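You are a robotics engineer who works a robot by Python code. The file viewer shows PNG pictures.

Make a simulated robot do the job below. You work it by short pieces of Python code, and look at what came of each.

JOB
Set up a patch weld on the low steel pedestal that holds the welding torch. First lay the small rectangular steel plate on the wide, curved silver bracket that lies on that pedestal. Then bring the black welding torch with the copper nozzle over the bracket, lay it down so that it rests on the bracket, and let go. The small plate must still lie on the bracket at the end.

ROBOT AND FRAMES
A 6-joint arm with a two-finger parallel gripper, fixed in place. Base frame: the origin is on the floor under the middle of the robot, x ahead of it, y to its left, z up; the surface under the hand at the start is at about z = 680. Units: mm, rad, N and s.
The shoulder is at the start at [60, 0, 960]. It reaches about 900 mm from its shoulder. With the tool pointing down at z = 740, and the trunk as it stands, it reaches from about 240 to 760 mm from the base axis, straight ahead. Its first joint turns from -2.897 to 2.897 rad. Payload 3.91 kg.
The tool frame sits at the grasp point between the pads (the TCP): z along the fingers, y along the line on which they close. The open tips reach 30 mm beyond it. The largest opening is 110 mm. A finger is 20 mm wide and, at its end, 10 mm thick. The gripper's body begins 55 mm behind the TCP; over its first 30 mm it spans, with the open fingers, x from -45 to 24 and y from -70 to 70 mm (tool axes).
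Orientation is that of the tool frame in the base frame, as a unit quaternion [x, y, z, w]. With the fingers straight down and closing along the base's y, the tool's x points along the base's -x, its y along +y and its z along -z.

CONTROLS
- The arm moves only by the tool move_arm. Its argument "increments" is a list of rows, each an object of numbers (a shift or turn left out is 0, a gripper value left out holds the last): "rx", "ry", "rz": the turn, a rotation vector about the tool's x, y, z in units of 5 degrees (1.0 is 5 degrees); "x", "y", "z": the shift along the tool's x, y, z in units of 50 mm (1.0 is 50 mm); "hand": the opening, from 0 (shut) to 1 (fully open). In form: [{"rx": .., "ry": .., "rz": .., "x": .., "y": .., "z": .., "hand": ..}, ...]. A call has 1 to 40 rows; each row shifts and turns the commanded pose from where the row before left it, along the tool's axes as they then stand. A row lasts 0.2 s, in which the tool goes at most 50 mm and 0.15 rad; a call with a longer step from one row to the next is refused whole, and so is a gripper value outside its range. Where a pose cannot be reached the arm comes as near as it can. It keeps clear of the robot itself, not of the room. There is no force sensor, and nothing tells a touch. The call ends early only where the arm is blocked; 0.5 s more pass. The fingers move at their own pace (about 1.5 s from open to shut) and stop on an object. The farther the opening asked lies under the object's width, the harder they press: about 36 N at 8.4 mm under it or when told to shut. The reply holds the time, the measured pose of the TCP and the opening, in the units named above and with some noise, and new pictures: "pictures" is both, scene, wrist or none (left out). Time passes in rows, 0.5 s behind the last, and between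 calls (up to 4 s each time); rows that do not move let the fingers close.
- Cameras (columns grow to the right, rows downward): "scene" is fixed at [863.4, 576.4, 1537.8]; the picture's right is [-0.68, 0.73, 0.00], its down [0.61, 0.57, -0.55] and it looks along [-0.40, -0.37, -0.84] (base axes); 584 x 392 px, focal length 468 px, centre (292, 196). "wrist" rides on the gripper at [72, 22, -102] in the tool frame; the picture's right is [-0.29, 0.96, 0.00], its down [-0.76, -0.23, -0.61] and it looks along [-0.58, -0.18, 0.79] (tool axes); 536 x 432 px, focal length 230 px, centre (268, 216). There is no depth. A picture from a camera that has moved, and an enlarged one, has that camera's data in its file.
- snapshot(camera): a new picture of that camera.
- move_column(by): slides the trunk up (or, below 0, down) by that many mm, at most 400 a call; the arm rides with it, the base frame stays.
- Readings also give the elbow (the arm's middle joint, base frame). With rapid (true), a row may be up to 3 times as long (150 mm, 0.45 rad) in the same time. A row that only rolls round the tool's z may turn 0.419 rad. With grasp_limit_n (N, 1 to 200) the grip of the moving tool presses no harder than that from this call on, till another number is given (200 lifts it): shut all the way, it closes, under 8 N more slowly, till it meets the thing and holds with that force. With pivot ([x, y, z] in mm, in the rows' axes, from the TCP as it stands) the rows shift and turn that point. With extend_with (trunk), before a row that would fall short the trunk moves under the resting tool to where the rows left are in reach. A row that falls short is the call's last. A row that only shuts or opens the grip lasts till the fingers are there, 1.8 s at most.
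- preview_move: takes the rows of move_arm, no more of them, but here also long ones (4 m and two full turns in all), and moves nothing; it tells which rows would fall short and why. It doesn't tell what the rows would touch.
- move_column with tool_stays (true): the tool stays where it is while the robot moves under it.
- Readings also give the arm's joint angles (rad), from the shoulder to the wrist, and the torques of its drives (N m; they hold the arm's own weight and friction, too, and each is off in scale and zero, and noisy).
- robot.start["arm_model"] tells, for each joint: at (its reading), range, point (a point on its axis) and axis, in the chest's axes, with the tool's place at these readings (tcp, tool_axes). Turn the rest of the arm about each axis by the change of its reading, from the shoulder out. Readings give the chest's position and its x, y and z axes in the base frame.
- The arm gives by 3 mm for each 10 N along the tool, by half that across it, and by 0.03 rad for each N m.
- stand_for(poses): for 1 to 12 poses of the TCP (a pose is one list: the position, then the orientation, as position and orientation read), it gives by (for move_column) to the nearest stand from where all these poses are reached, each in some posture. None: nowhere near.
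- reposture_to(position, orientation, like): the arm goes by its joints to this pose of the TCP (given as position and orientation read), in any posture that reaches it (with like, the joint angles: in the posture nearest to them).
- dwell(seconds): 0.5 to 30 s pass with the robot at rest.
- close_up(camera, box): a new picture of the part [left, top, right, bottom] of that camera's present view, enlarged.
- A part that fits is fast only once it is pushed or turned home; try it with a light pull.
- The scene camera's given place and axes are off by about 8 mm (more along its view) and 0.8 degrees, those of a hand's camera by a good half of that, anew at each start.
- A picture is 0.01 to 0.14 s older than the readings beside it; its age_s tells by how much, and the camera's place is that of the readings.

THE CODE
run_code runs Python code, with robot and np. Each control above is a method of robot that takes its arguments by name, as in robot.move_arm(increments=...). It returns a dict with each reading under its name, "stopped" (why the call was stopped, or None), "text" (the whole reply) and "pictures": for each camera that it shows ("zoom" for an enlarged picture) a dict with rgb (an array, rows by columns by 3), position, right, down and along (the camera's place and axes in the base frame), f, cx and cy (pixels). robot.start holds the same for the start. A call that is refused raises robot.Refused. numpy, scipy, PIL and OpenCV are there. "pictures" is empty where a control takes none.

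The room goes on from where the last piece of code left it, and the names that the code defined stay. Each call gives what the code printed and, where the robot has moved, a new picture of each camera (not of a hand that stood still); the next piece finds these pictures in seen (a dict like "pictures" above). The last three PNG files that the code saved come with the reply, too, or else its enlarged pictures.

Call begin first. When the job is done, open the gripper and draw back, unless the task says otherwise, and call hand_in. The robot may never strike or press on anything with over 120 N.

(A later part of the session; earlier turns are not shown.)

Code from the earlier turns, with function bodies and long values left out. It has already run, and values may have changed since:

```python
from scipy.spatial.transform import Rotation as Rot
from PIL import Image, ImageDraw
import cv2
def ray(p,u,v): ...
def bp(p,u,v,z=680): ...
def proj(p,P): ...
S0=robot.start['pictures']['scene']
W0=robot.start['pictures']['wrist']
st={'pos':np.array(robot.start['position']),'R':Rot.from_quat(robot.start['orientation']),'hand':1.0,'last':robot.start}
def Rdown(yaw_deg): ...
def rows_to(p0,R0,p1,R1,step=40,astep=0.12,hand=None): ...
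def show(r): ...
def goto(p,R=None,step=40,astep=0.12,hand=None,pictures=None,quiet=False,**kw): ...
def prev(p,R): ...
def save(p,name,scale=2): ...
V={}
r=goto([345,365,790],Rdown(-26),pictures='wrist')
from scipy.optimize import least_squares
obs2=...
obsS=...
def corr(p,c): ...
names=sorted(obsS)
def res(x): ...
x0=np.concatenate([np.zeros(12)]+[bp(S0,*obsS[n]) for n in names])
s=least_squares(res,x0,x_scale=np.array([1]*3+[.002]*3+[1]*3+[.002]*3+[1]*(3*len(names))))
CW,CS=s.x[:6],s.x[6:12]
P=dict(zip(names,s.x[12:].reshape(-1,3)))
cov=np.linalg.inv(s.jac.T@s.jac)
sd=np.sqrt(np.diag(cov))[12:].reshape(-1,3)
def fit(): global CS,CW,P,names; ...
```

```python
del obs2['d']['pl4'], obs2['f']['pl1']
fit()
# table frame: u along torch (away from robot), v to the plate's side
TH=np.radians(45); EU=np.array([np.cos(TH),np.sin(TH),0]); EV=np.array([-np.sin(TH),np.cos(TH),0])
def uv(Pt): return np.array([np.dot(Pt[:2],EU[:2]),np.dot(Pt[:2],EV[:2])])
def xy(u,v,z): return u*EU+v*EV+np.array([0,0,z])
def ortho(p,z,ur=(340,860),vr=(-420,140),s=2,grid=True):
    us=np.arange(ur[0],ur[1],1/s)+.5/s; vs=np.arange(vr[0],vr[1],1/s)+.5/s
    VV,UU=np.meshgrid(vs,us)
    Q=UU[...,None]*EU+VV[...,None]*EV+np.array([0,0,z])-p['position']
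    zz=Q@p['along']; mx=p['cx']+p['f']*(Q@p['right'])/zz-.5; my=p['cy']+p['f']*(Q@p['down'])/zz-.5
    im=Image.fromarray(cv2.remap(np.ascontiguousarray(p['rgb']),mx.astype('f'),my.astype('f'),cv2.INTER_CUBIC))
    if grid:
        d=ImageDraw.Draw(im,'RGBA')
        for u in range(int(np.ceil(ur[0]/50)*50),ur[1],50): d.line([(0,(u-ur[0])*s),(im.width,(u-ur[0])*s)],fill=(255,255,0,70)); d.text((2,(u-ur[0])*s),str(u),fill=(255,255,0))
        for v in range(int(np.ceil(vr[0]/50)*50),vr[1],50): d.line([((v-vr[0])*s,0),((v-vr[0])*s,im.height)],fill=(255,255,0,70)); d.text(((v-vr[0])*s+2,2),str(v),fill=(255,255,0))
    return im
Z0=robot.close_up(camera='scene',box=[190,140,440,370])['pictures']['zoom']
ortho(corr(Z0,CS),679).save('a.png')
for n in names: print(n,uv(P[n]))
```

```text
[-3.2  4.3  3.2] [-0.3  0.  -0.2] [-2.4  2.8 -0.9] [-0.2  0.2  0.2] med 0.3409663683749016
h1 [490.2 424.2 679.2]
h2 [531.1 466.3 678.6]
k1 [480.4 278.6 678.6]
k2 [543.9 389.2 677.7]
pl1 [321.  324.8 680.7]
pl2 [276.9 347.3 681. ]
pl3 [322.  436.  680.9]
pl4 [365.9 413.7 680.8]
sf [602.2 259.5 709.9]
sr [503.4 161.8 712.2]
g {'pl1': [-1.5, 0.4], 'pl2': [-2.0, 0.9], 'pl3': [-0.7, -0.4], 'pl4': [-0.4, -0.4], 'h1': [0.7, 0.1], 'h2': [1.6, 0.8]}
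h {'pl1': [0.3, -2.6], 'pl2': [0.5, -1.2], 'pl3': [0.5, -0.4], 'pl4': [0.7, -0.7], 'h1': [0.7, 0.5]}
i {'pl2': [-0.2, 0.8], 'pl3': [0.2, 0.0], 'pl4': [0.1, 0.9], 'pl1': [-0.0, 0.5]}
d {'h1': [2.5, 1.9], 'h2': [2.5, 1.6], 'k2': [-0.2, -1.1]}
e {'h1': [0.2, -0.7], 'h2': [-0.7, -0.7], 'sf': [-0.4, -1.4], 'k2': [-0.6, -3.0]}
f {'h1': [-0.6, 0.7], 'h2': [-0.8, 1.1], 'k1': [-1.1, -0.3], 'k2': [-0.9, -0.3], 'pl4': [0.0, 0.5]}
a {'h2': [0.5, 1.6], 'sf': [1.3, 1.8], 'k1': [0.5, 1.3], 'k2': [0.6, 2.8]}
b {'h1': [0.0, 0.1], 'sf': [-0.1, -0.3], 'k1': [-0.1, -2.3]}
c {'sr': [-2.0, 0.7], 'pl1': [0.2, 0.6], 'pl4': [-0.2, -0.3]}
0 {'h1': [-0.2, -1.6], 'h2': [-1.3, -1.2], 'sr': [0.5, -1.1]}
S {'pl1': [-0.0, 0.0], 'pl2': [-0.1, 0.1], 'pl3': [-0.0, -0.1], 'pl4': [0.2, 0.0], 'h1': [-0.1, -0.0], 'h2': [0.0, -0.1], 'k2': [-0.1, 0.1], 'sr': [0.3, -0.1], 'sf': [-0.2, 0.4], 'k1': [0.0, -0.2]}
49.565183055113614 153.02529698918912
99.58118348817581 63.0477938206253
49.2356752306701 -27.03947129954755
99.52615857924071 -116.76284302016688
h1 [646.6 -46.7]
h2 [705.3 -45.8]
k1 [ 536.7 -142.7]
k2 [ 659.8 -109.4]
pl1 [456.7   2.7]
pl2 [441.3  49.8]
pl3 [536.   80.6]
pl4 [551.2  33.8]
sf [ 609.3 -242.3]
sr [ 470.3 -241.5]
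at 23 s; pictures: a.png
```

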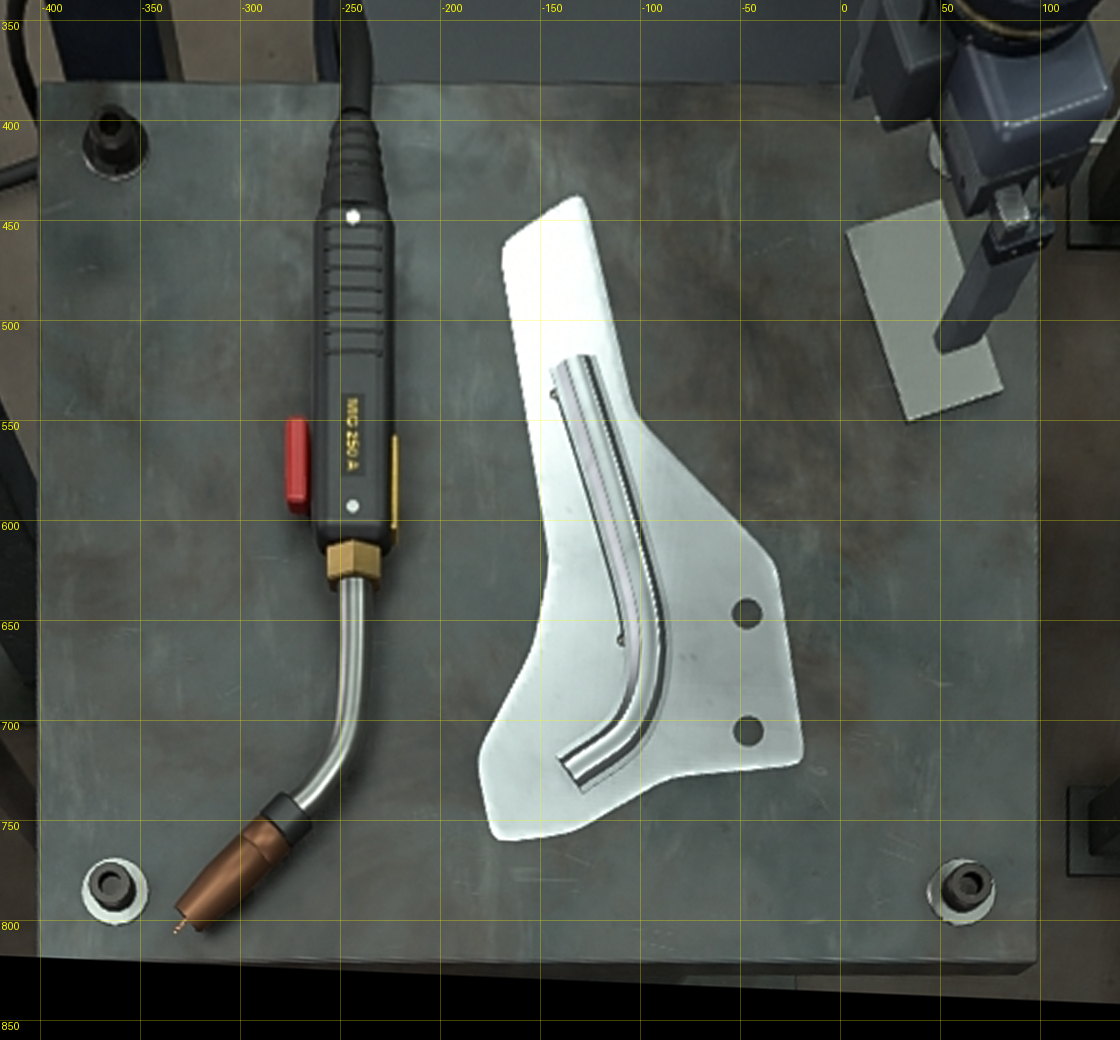

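```python
ims=[ortho(corr(V[k],CW),679,ur=(490,770),vr=(-190,-10),s=2.5) for k in ('d','f','e','a')]
W=sum(i.width for i in ims); o=Image.new('RGB',(W,ims[0].height)); x=0
for i in ims: o.paste(i,(x,0)); x+=i.width
o.save('a.png')
for k in 'dfea': print(k,uv(V[k]['position']),V[k]['position'][2])
z1=robot.close_up(camera='scene',box=[305,290,345,330])['pictures']['zoom']; save(z1,'b.png',1)
z2=robot.close_up(camera='scene',box=[295,200,335,240])['pictures']['zoom']; save(z2,'c.png',1)
```

```text
d [656.7 -26.9] 903.8
f [ 590.6 -165.1] 903.5
e [641.3 -85.6] 904.3
a [ 525.7 -114.1] 933.6
at 23 s; pictures: a.png, b.png, c.png
```

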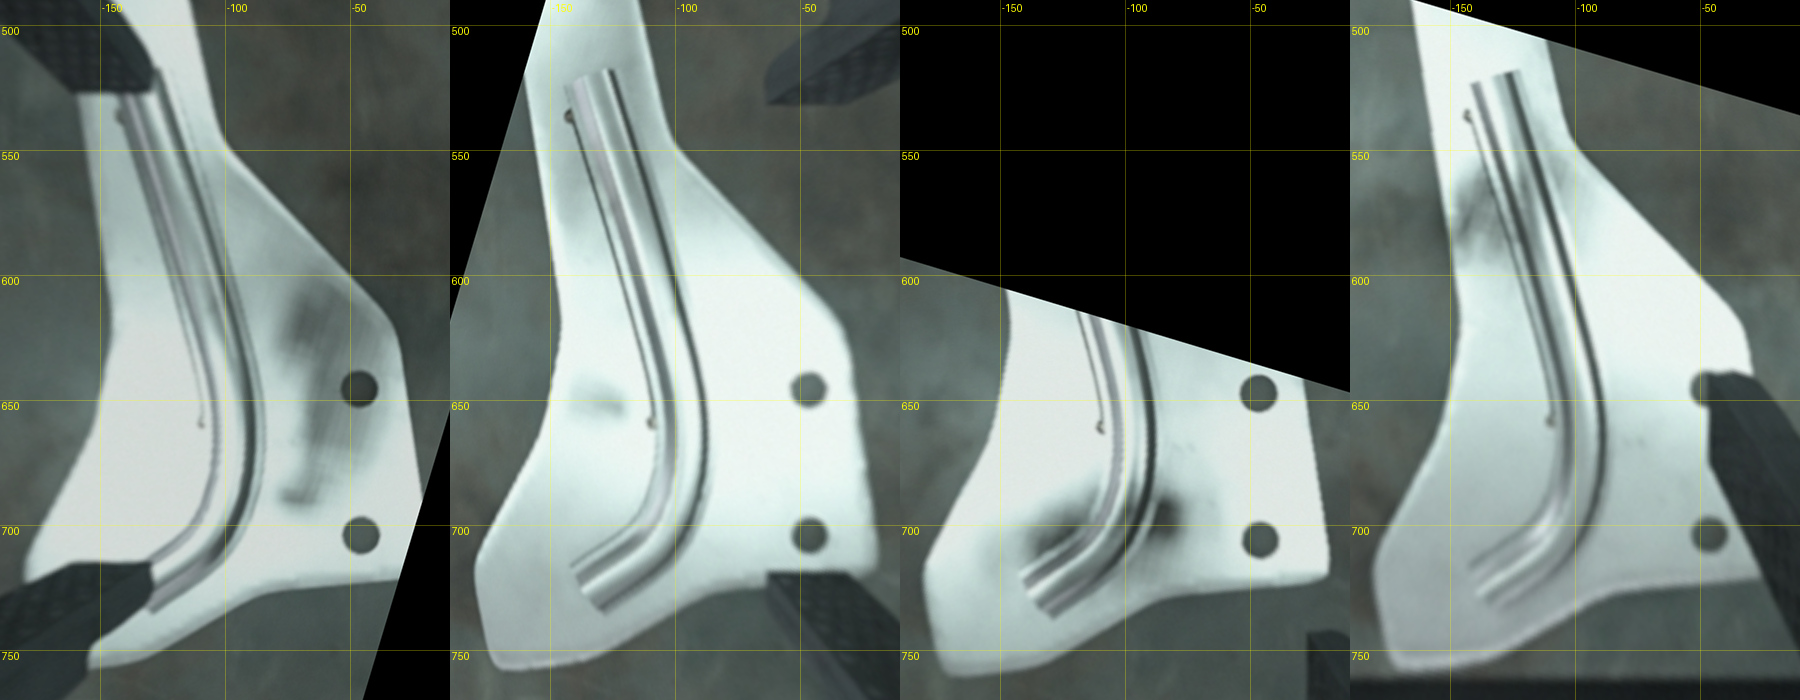

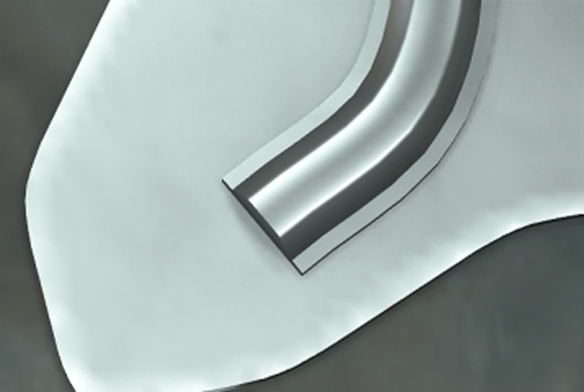

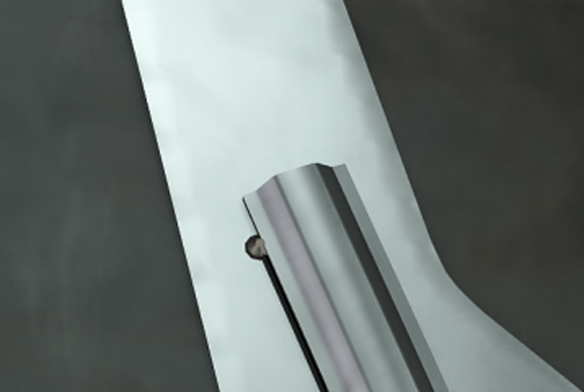

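```python
Sc=corr(S0,CS)
for n,(u_,v_) in dict(leg1=(436,182),leg2=(472,321)).items(): print(n,uv(bp(Sc,u_,v_,0)))
for z in (700,800,900,1000): print(z,uv(bp(Sc,497,36,z)),uv(bp(Sc,584,200,z)))
Rt=Rdown(-45)*Rot.from_euler('y',-45,degrees=True)
print(Rt.apply([0,0,1]),Rt.apply([1,0,0]))
prev(xy(600,-60,800),Rdown(-45))
prev(xy(600,-60,770),Rt)
```

```text
leg1 [-22.2 417.7]
leg2 [543.4 418.5]
700 [-24.5 404.6] [512.4 438.2]
800 [100.4 331.7] [573.1 361.3]
900 [225.3 258.8] [633.9 284.4]
1000 [350.2 185.9] [694.6 207.5]
[ 0.5 -0.5 -0.7] [-0.5  0.5 -0.7]
every row is in reach
every row is in reach
at 23 s; pictures: scene, wrist
```

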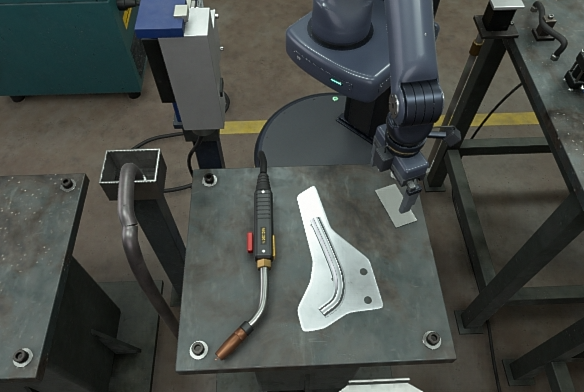

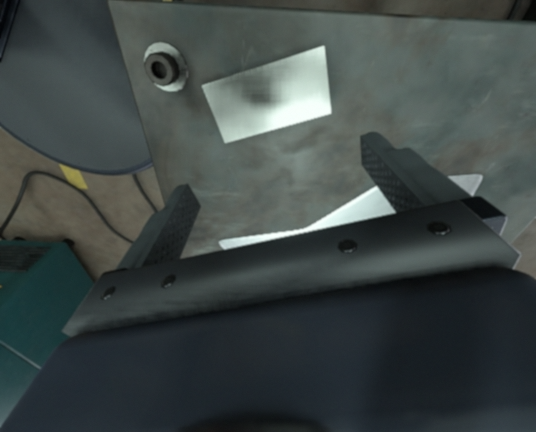

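```python
r=goto(xy(600,-40,810),Rdown(-45),quiet=True)
r=goto(xy(620,-70,810),Rt,quiet=True)
r=goto(xy(620,-70,765),Rt,step=20,pictures='both'); V['j']=r['pictures']['wrist']; save(V['j'],'a.png')
```

```text
t 27.1 pos [488.8, 388.4, 767.0] w 109.9 stopped None z [0.5, -0.499, -0.708] y [0.706, 0.708, -0.0]
   q [-0.983, 1.183, 0.0, 0.979, -0.805, 1.286, 2.131] tau [-0.55, -22.95, -0.82, -5.97, -0.69, 0.41, 0.21]
at 27 s; pictures: scene, wrist, a.png
```

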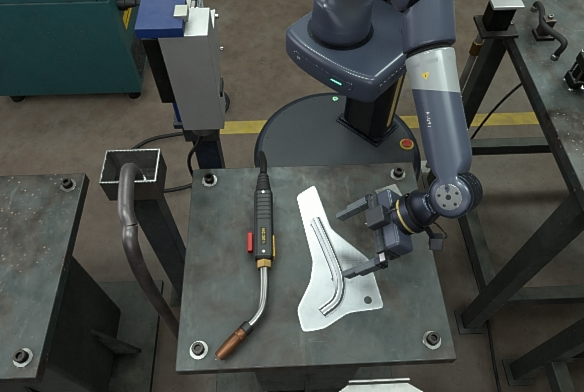

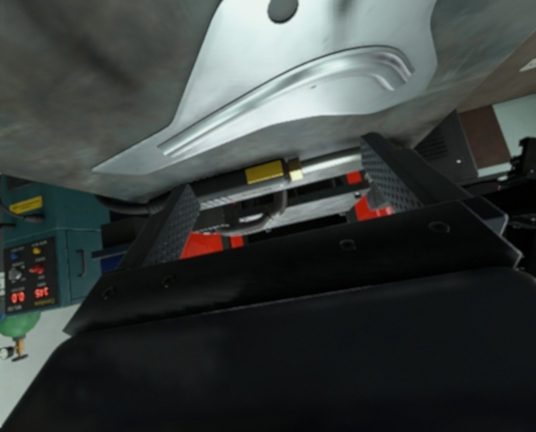

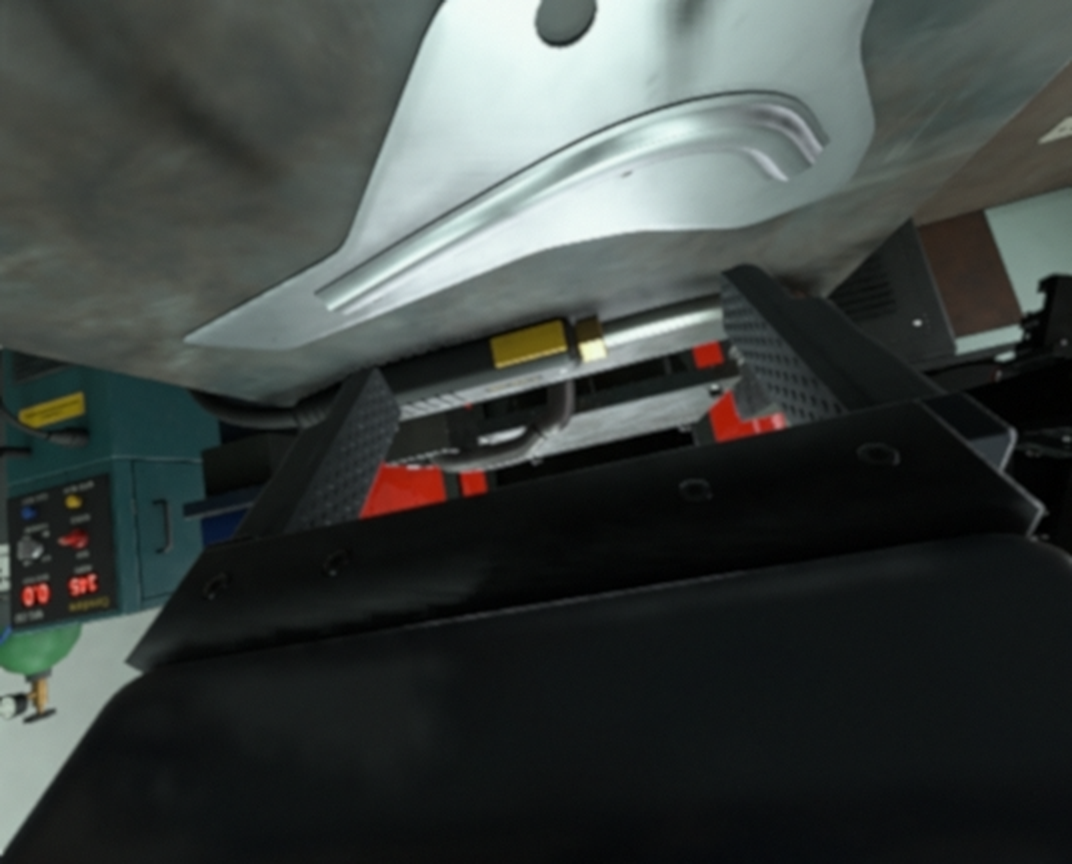

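```python
def side(p,v0,ur=(300,850),zr=(640,760),s=3):
    us=np.arange(ur[0],ur[1],1/s)+.5/s; zs=np.arange(zr[1],zr[0],-1/s)-.5/s
    UU,ZZ=np.meshgrid(us,zs)
    Q=UU[...,None]*EU+v0*EV+ZZ[...,None]*np.array([0,0,1.])-p['position']
    zz=Q@p['along']; mx=p['cx']+p['f']*(Q@p['right'])/zz-.5; my=p['cy']+p['f']*(Q@p['down'])/zz-.5
    im=Image.fromarray(cv2.remap(np.ascontiguousarray(p['rgb']),mx.astype('f'),my.astype('f'),cv2.INTER_CUBIC))
    d=ImageDraw.Draw(im,'RGBA')
    for u in range(int(np.ceil(ur[0]/50)*50),ur[1],50): d.line([((u-ur[0])*s,0),((u-ur[0])*s,im.height)],fill=(255,255,0,60)); d.text(((u-ur[0])*s+2,2),str(u),fill=(255,255,0))
    for z in range(int(np.ceil(zr[0]/20)*20),zr[1],20): d.line([(0,(zr[1]-z)*s),(im.width,(zr[1]-z)*s)],fill=(255,255,0,60)); d.text((2,(zr[1]-z)*s),str(z),fill=(255,255,0))
    return im
def vstack(ims,name):
    o=Image.new('RGB',(max(i.width for i in ims),sum(i.height for i in ims))); y=0
    for i in ims: o.paste(i,(0,y)); y+=i.height
    o.save(name)
def hstack(ims,name):
    o=Image.new('RGB',(sum(i.width for i in ims),max(i.height for i in ims))); x=0
    for i in ims: o.paste(i,(x,0)); x+=i.width
    o.save(name)
def gamma(im,g=0.6): return Image.fromarray((255*(np.asarray(im)/255.)**g).astype('uint8'))
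V['jz']=robot.close_up(camera='wrist',box=[180,20,430,230])['pictures']['zoom']
r=goto(xy(710,-140,765),Rt,step=25)
V['kz']=robot.close_up(camera='wrist',box=[180,20,430,230])['pictures']['zoom']
r=goto(xy(450,-100,775),Rt,step=25)
V['lz']=robot.close_up(camera='wrist',box=[150,20,400,230])['pictures']['zoom']
vstack([gamma(side(corr(V[k],CW),-242)) for k in ('jz','kz','lz')],'a.png')
```

```text
t 28.6 pos [601.6, 402.7, 767.1] w 109.9 stopped None z [0.496, -0.502, -0.709] y [0.709, 0.706, -0.004]
   q [-0.853, 1.429, 0.0, 0.438, -0.792, 1.41, 1.829] tau [-0.48, -25.42, -1.03, -7.33, -0.9, 0.17, 0.18]
t 31.5 pos [390.6, 246.1, 776.8] w 109.9 stopped None z [0.5, -0.499, -0.708] y [0.706, 0.708, -0.0]
   q [-0.988, 0.859, 0.0, 1.702, -0.937, 1.031, 2.464] tau [-0.31, -15.76, -0.96, -3.79, -0.43, 0.73, 0.11]
at 32 s; pictures: scene, wrist, a.png
```

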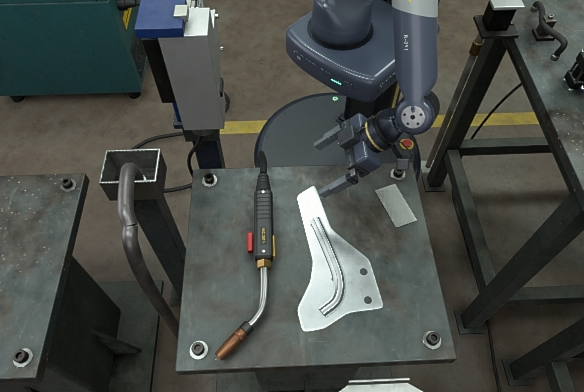

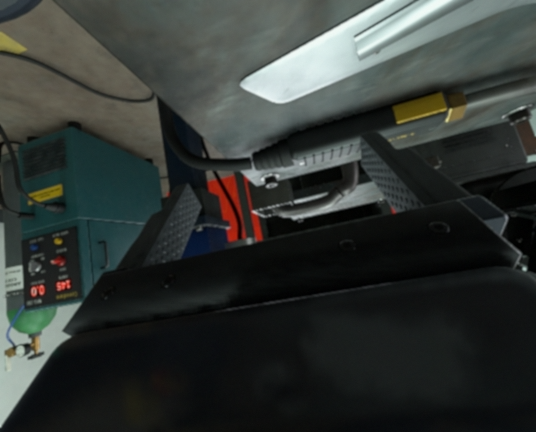

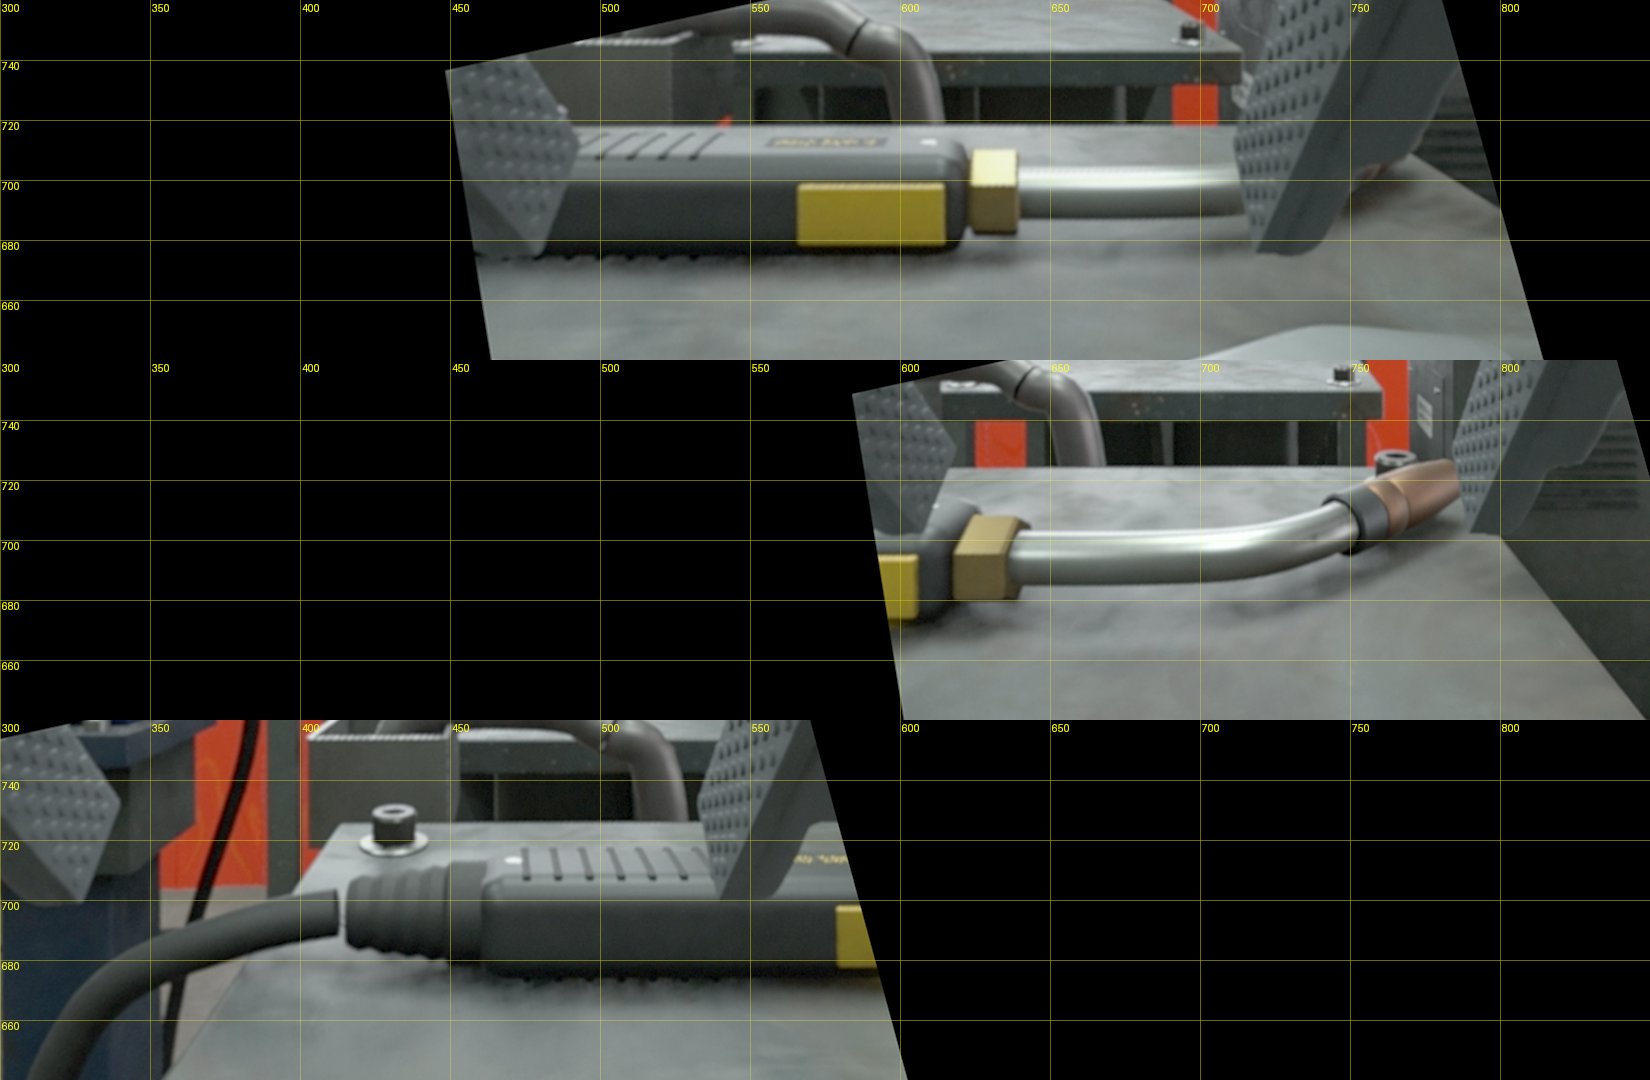

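```python
r=goto(xy(480,-60,820),Rt,quiet=True)
PC=np.mean([P[k] for k in('pl1','pl2','pl3','pl4')],axis=0); print(PC)
r=goto([PC[0],PC[1],800],Rdown(-27),quiet=True)
r=goto([PC[0],PC[1],735],Rdown(-27),step=20)
def meas(n=4):
    ps=[];qs=[];ts=[];ws=[]
    for i in range(n):
        r=robot.dwell(seconds=0.5); ps.append(r['position']);qs.append(r['orientation']);ts.append(r['joint torques']);ws.append(r['gripper_width'])
    R=Rot.from_quat(qs).mean()
    return np.mean(ps,0),R,np.mean(ts,0),np.mean(ws),np.std(ps,0)
m=meas(); print(m[0],m[4].round(2).tolist(),np.round(m[1].as_matrix(),4).tolist(),m[2].round(2).tolist())
p=robot.snapshot(camera='wrist')['pictures']['wrist']; V['m']=p
def overlay(p,pts,name,scale=2,c=None,lines=()):
    q=corr(p,CW if c is None else c)
    im=Image.fromarray(p['rgb']); im=im.resize((im.width*scale,im.height*scale),Image.LANCZOS); d=ImageDraw.Draw(im)
    for Pt in pts:
        a,b=proj(q,Pt)*scale; d.ellipse([a-2,b-2,a+2,b+2],outline=(255,0,0))
    for L in lines:
        d.line([tuple(proj(q,Pt)*scale) for Pt in L],fill=(0,255,0))
    im.save(name)
def tips(pos,R,w): return [pos+R.apply([sx*10,sy*w/2,30]) for sx in(-1,1) for sy in(-1,1)]
overlay(p,[P[k] for k in('pl1','pl2','pl3','pl4')]+tips(m[0],m[1],110),'a.png')
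```

```text
[321.4 380.4 680.9]
t 35.7 pos [323.3, 379.9, 735.2] w 109.9 stopped None z [0.002, -0.0, -1.0] y [0.455, 0.89, 0.0]
   q [-0.963, 0.881, 0.0, 1.543, -0.002, 0.712, 1.438] tau [-0.61, -17.54, -0.85, -4.85, -0.01, 0.01, 0.15]
[322.9 379.9 735.5] [0.04, 0.0, 0.04] [[-0.8904, 0.4551, 0.0019], [0.4551, 0.8904, -0.0005], [-0.0019, 0.0005, -1.0]] [-0.48, -18.15, -0.82, -4.78, 0.01, 0.05, 0.16]
at 38 s; pictures: scene, wrist, a.png
```

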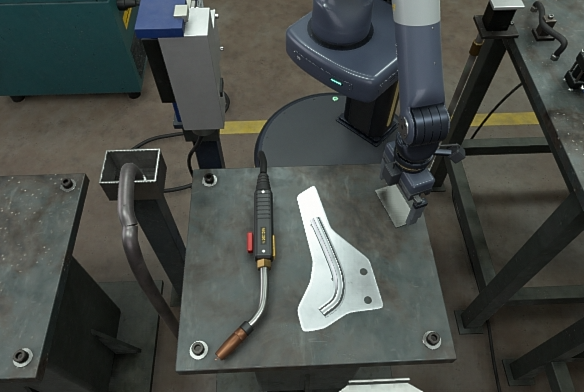

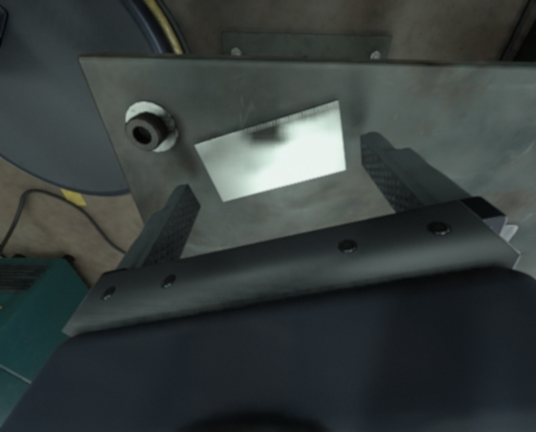

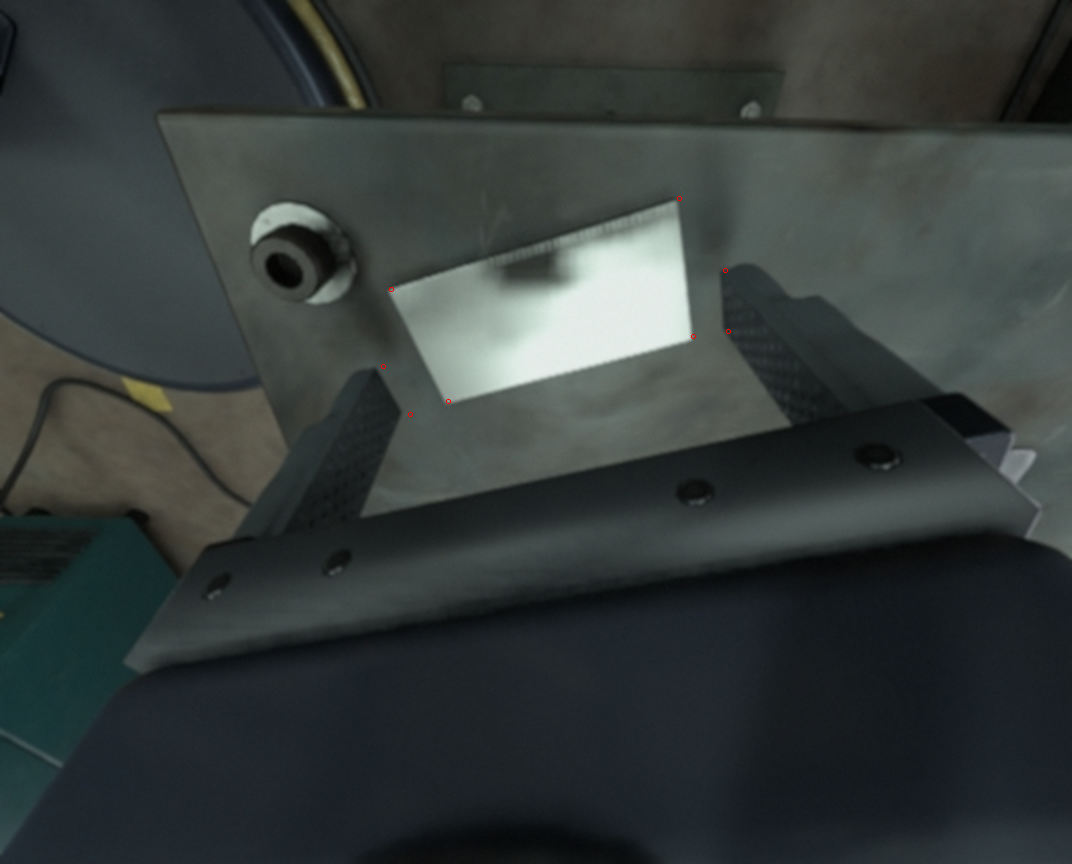

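```python
r=goto([PC[0]-1,PC[1]+0.5,715],Rdown(-27),step=5)
m=meas(2); print(m[0],np.round(m[1].as_matrix(),4).tolist(),m[2].round(2).tolist())
p=robot.close_up(camera='wrist',box=[160,90,400,250])['pictures']['zoom']
overlay(p,[P[k] for k in('pl1','pl2','pl3','pl4')]+tips(m[0],m[1],110),'a.png')
```

```text
t 39.1 pos [321.4, 379.3, 716.0] w 109.9 stopped None z [0.002, -0.0, -1.0] y [0.455, 0.89, 0.0]
   q [-0.967, 0.925, 0.0, 1.541, -0.002, 0.672, 1.443] tau [-0.51, -17.77, -0.7, -4.46, -0.03, 0.0, 0.14]
[321.4 379.3 716.1] [[-0.8904, 0.4551, 0.0019], [0.4551, 0.8904, -0.0005], [-0.0019, 0.0005, -1.0]] [-0.32, -18.11, -0.92, -4.5, -0.02, 0.08, 0.16]
at 40 s; pictures: scene, wrist, a.png
```

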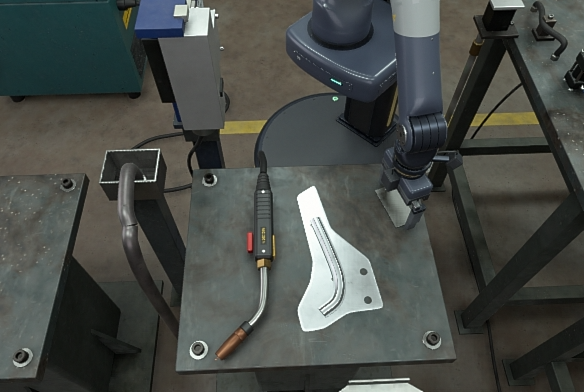

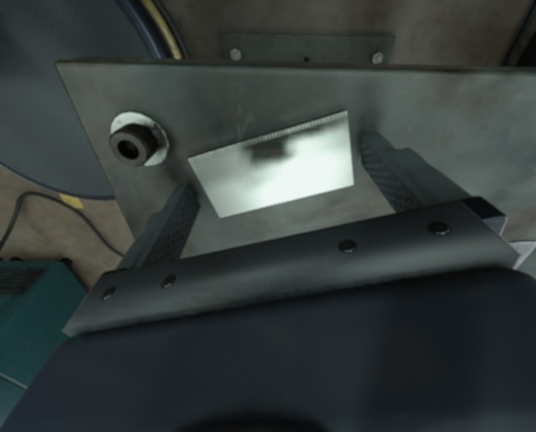

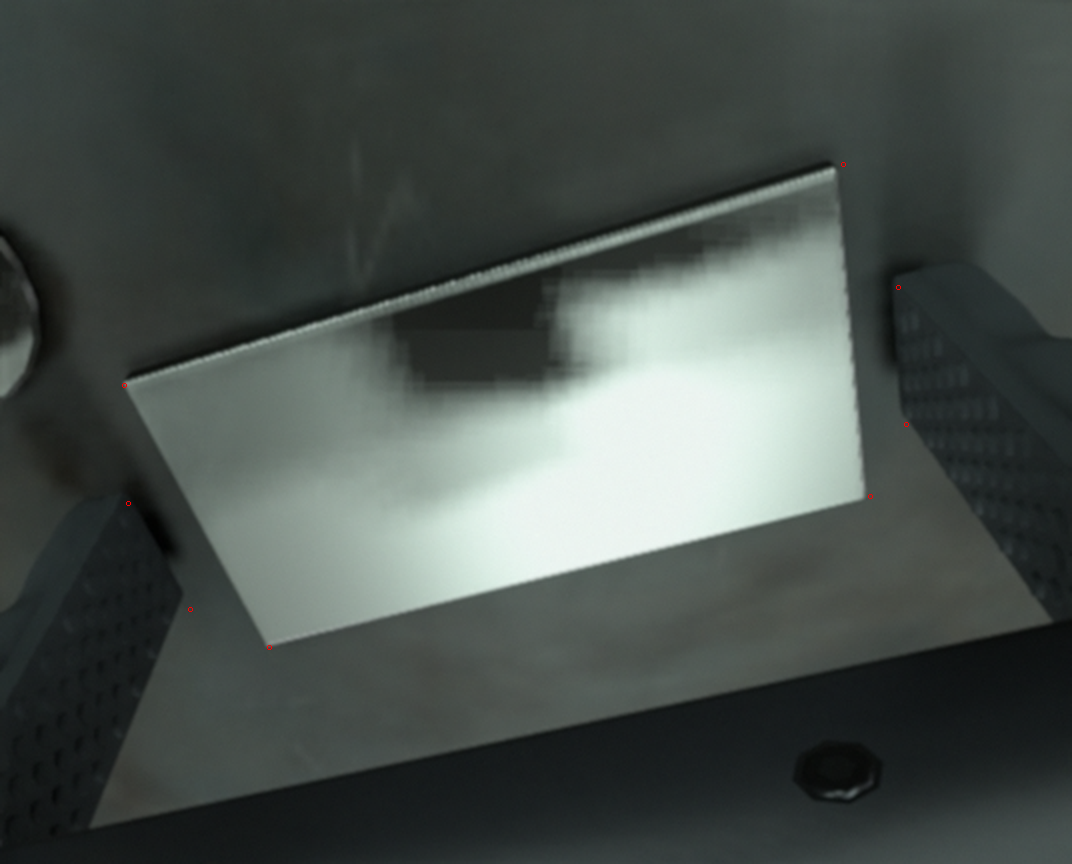

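```python
def creep(dz,n,thr=0.55,log=True):
    m0=meas(2); off0=m0[0][2]-st['pos'][2]; print('off0',round(off0,2),m0[2].round(2).tolist())
    for i in range(n):
        goto(st['pos']+[0,0,-dz],quiet=True)
        m=meas(2); off=m[0][2]-st['pos'][2]
        print('cmd %.1f meas'%st['pos'][2],m[0].round(2).tolist(),'d %.2f'%(off-off0),m[2].round(2).tolist())
        if off-off0>thr: return True
    return False
creep(1,9)
```

```text
off0 1.1 [-0.46, -18.39, -0.72, -4.52, -0.06, 0.06, 0.12]
cmd 714.0 meas [321.6, 380.6, 715.55] d 0.45 [-0.6, -18.36, -0.7, -4.27, -0.03, 0.06, 0.15]
cmd 713.0 meas [321.6, 380.5, 714.2] d 0.10 [-0.58, -18.48, -0.83, -4.42, 0.02, 0.06, 0.17]
cmd 712.0 meas [321.7, 379.2, 714.0] d 0.90 [-0.38, -18.22, -0.56, -4.6, 0.0, 0.08, 0.17]
at 46 s; pictures: scene, wrist
```

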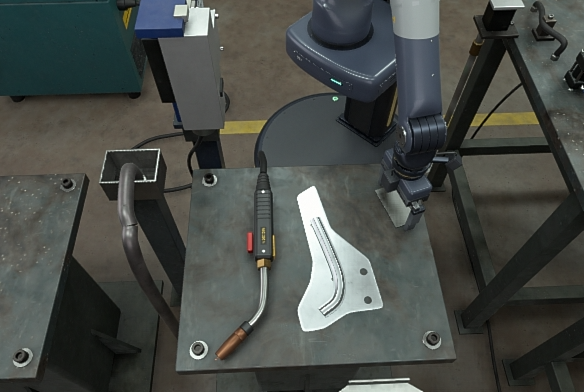

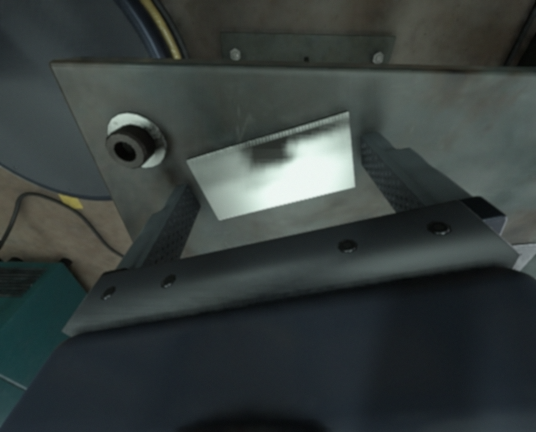

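```python
def creep(dz,n,thr=1.2,base=None):
    m0=meas(2); t0=m0[2][1] if base is None else base; off0=m0[0][2]-st['pos'][2]; print('off0',round(off0,2),m0[2].round(2).tolist())
    for i in range(n):
        goto(st['pos']+[0,0,-dz],quiet=True)
        m=meas(2); off=m[0][2]-st['pos'][2]
        print('cmd %.1f meas'%st['pos'][2],m[0].round(2).tolist(),'off %.2f'%(off),m[2].round(2).tolist())
        if m[2][1]-t0>thr or off>3.5: return True
    return False
creep(1,7)
```

```text
off0 2.0 [-0.39, -18.55, -0.99, -4.58, -0.02, 0.05, 0.14]
cmd 711.0 meas [322.3, 379.95, 713.25] off 2.25 [-0.3, -18.56, -0.7, -4.52, 0.01, 0.04, 0.16]
cmd 710.0 meas [321.85, 379.1, 711.4] off 1.40 [-0.36, -18.22, -0.88, -4.68, -0.05, 0.06, 0.2]
cmd 709.0 meas [321.3, 378.5, 710.25] off 1.25 [-0.28, -18.7, -0.76, -4.52, -0.02, 0.03, 0.11]
cmd 708.0 meas [322.5, 378.5, 710.1] off 2.10 [-0.16, -17.83, -0.72, -4.4, -0.21, -0.06, 0.14]
cmd 707.0 meas [322.5, 378.6, 710.1] off 3.10 [-0.89, -16.36, -0.46, -3.64, 0.06, -0.0, 0.15]
at 55 s; pictures: scene, wrist
```

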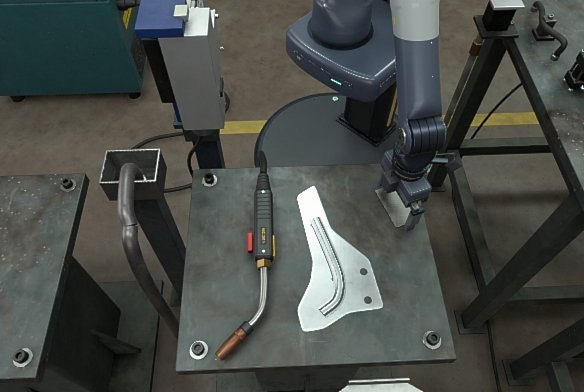

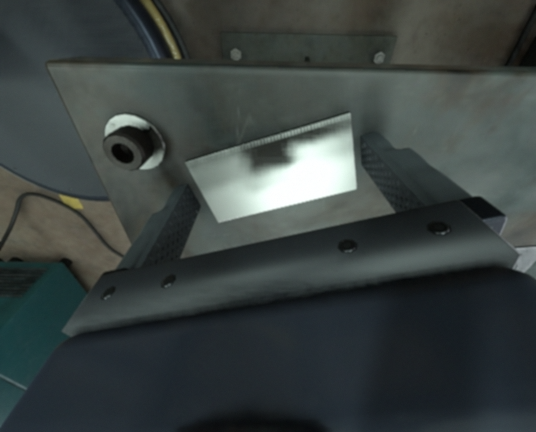

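```python
goto(st['pos']+[0,0,1.6])
r=robot.move_arm(increments=[{'hand':0.0},{},{},{}],grasp_limit_n=30); show(r)
m=meas(2); print(m[0],m[3],m[2].round(2).tolist())
p=robot.close_up(camera='wrist',box=[160,90,400,250])['pictures']['zoom']; save(p,'a.png')
```

```text
t 55.1 pos [322.0, 378.5, 710.4] w 109.9 stopped None z [0.002, 0.001, -1.0] y [0.459, 0.889, 0.002]
   q [-0.967, 0.939, 0.0, 1.539, -0.002, 0.661, 1.443] tau [-0.51, -18.69, -0.82, -4.38, 0.09, 0.0, 0.15]
t 56.5 pos [322.3, 378.9, 710.2] w 99.3 stopped None z [0.002, -0.0, -1.0] y [0.459, 0.889, 0.0]
   q [-0.967, 0.941, 0.0, 1.538, -0.002, 0.663, 1.442] tau [-0.45, -19.21, -0.9, -4.51, 0.0, 0.09, 0.13]
[322.3 378.9 710.2] 99.3 [-0.58, -18.67, -0.67, -4.62, -0.05, 0.08, 0.15]
at 58 s; pictures: scene, wrist, a.png
```

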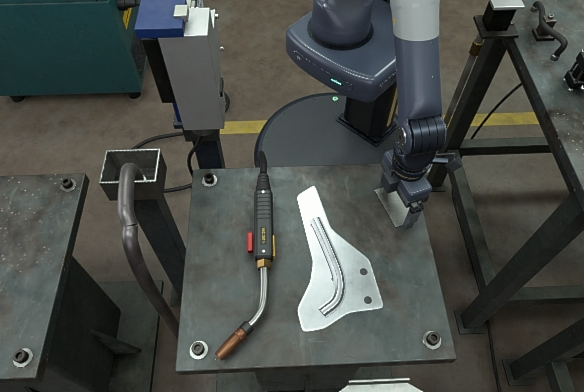

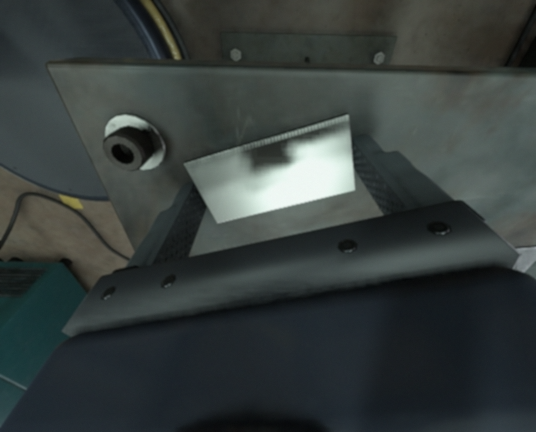

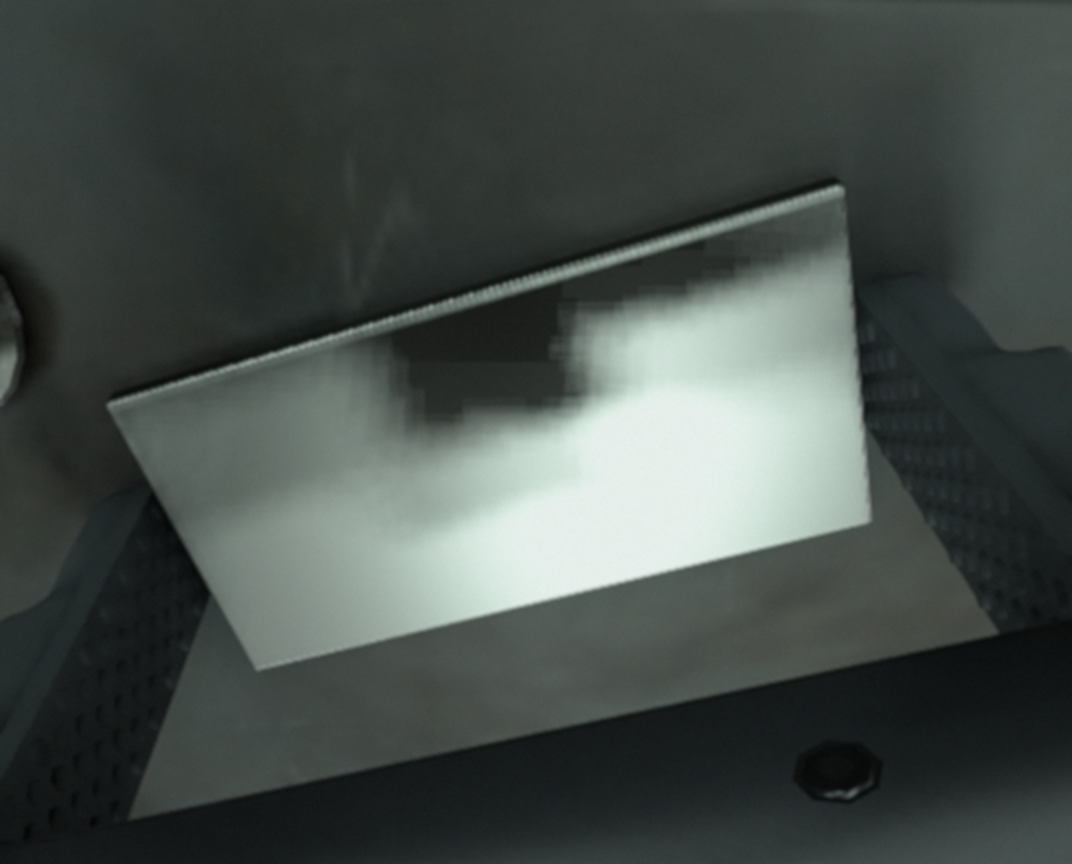

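```python
goto(st['pos']+[0,0,8],step=2)
goto(st['pos']+[0,0,18],step=5)
p=robot.close_up(camera='wrist',box=[160,90,400,250])['pictures']['zoom']; save(p,'a.png')
```

```text
t 58.6 pos [322.0, 380.6, 717.7] w 99.3 stopped None z [0.002, -0.0, -1.0] y [0.459, 0.889, 0.0]
   q [-0.967, 0.923, 0.0, 1.538, -0.002, 0.679, 1.442] tau [-0.53, -19.25, -1.19, -4.76, 0.02, 0.09, 0.16]
t 59.8 pos [321.4, 381.1, 735.8] w 99.3 stopped None z [0.002, -0.0, -1.0] y [0.457, 0.89, 0.0]
   q [-0.967, 0.881, 0.0, 1.541, -0.002, 0.717, 1.443] tau [-0.55, -18.86, -0.91, -5.03, 0.02, 0.07, 0.14]
at 60 s; pictures: scene, wrist, a.png
```

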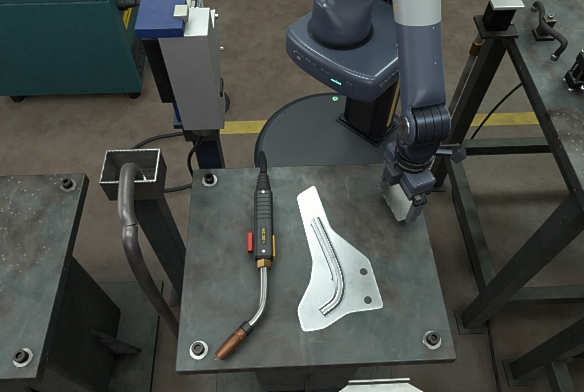

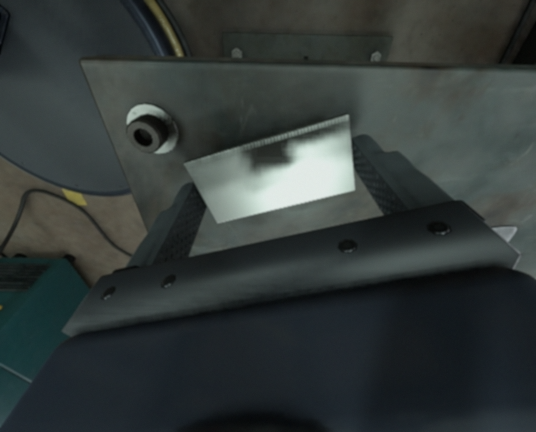

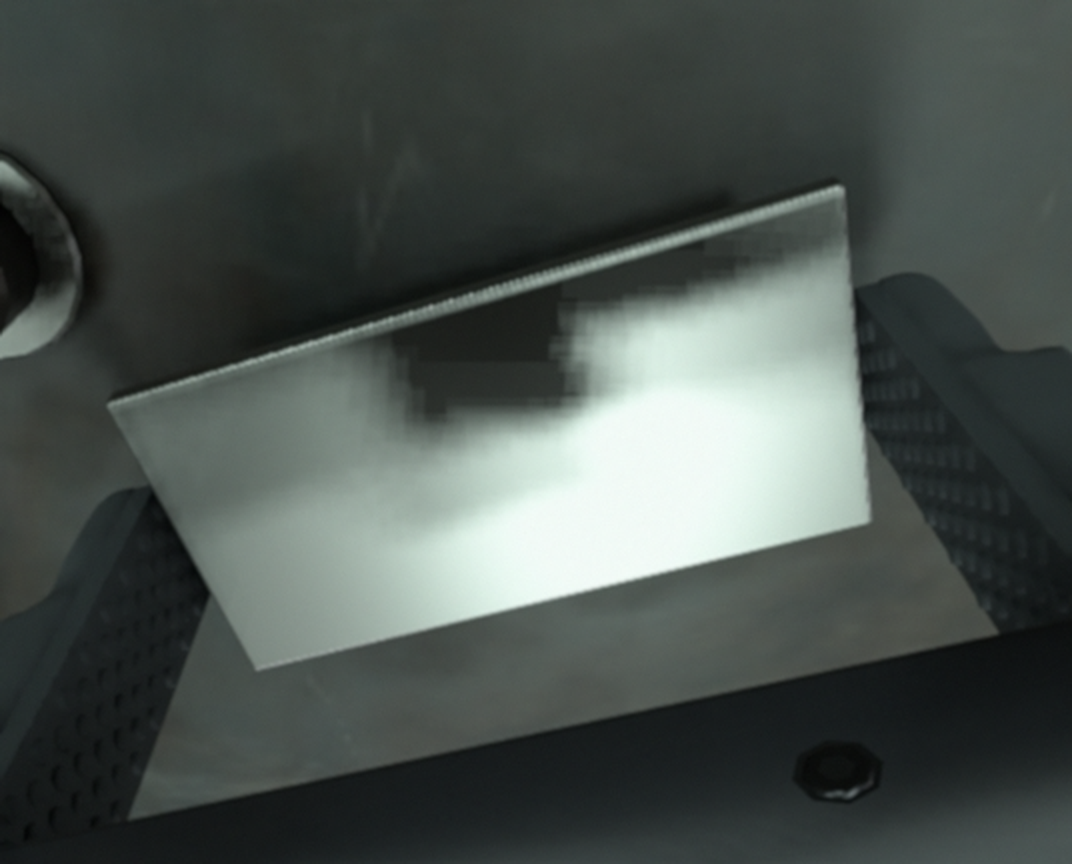

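```python
goto(st['pos']+[0,0,15],step=8,quiet=True)
goto(xy(670,-54.5,745),Rdown(45+7-90),step=15,quiet=True)
goto(xy(670,-54.5,722),step=5)
m=meas(2); print(uv(m[0]),m[0][2],np.round(m[1].as_matrix(),4).tolist())
p=robot.snapshot(camera='wrist')['pictures']['wrist']
save(p,'b.png')
hstack([ortho(corr(p,CW),680,ur=(570,770),vr=(-150,20),s=4),ortho(corr(p,CW),m[0][2]-29,ur=(570,770),vr=(-150,20),s=4)],'a.png')
```

```text
t 66.4 pos [514.3, 432.8, 723.4] w 0.0 stopped None z [-0.001, -0.002, -1.0] y [0.615, 0.789, -0.002]
   q [-0.761, 1.255, 0.0, 0.761, 0.002, 1.127, 1.424] tau [-0.49, -24.25, -0.5, -6.58, 0.0, 0.15, 0.15]
[669.7 -57.6] 723.3 [[-0.7889, 0.6146, -0.0006], [0.6146, 0.7889, -0.0019], [-0.0006, -0.0019, -1.0]]
at 67 s; pictures: scene, wrist, b.png, a.png
```

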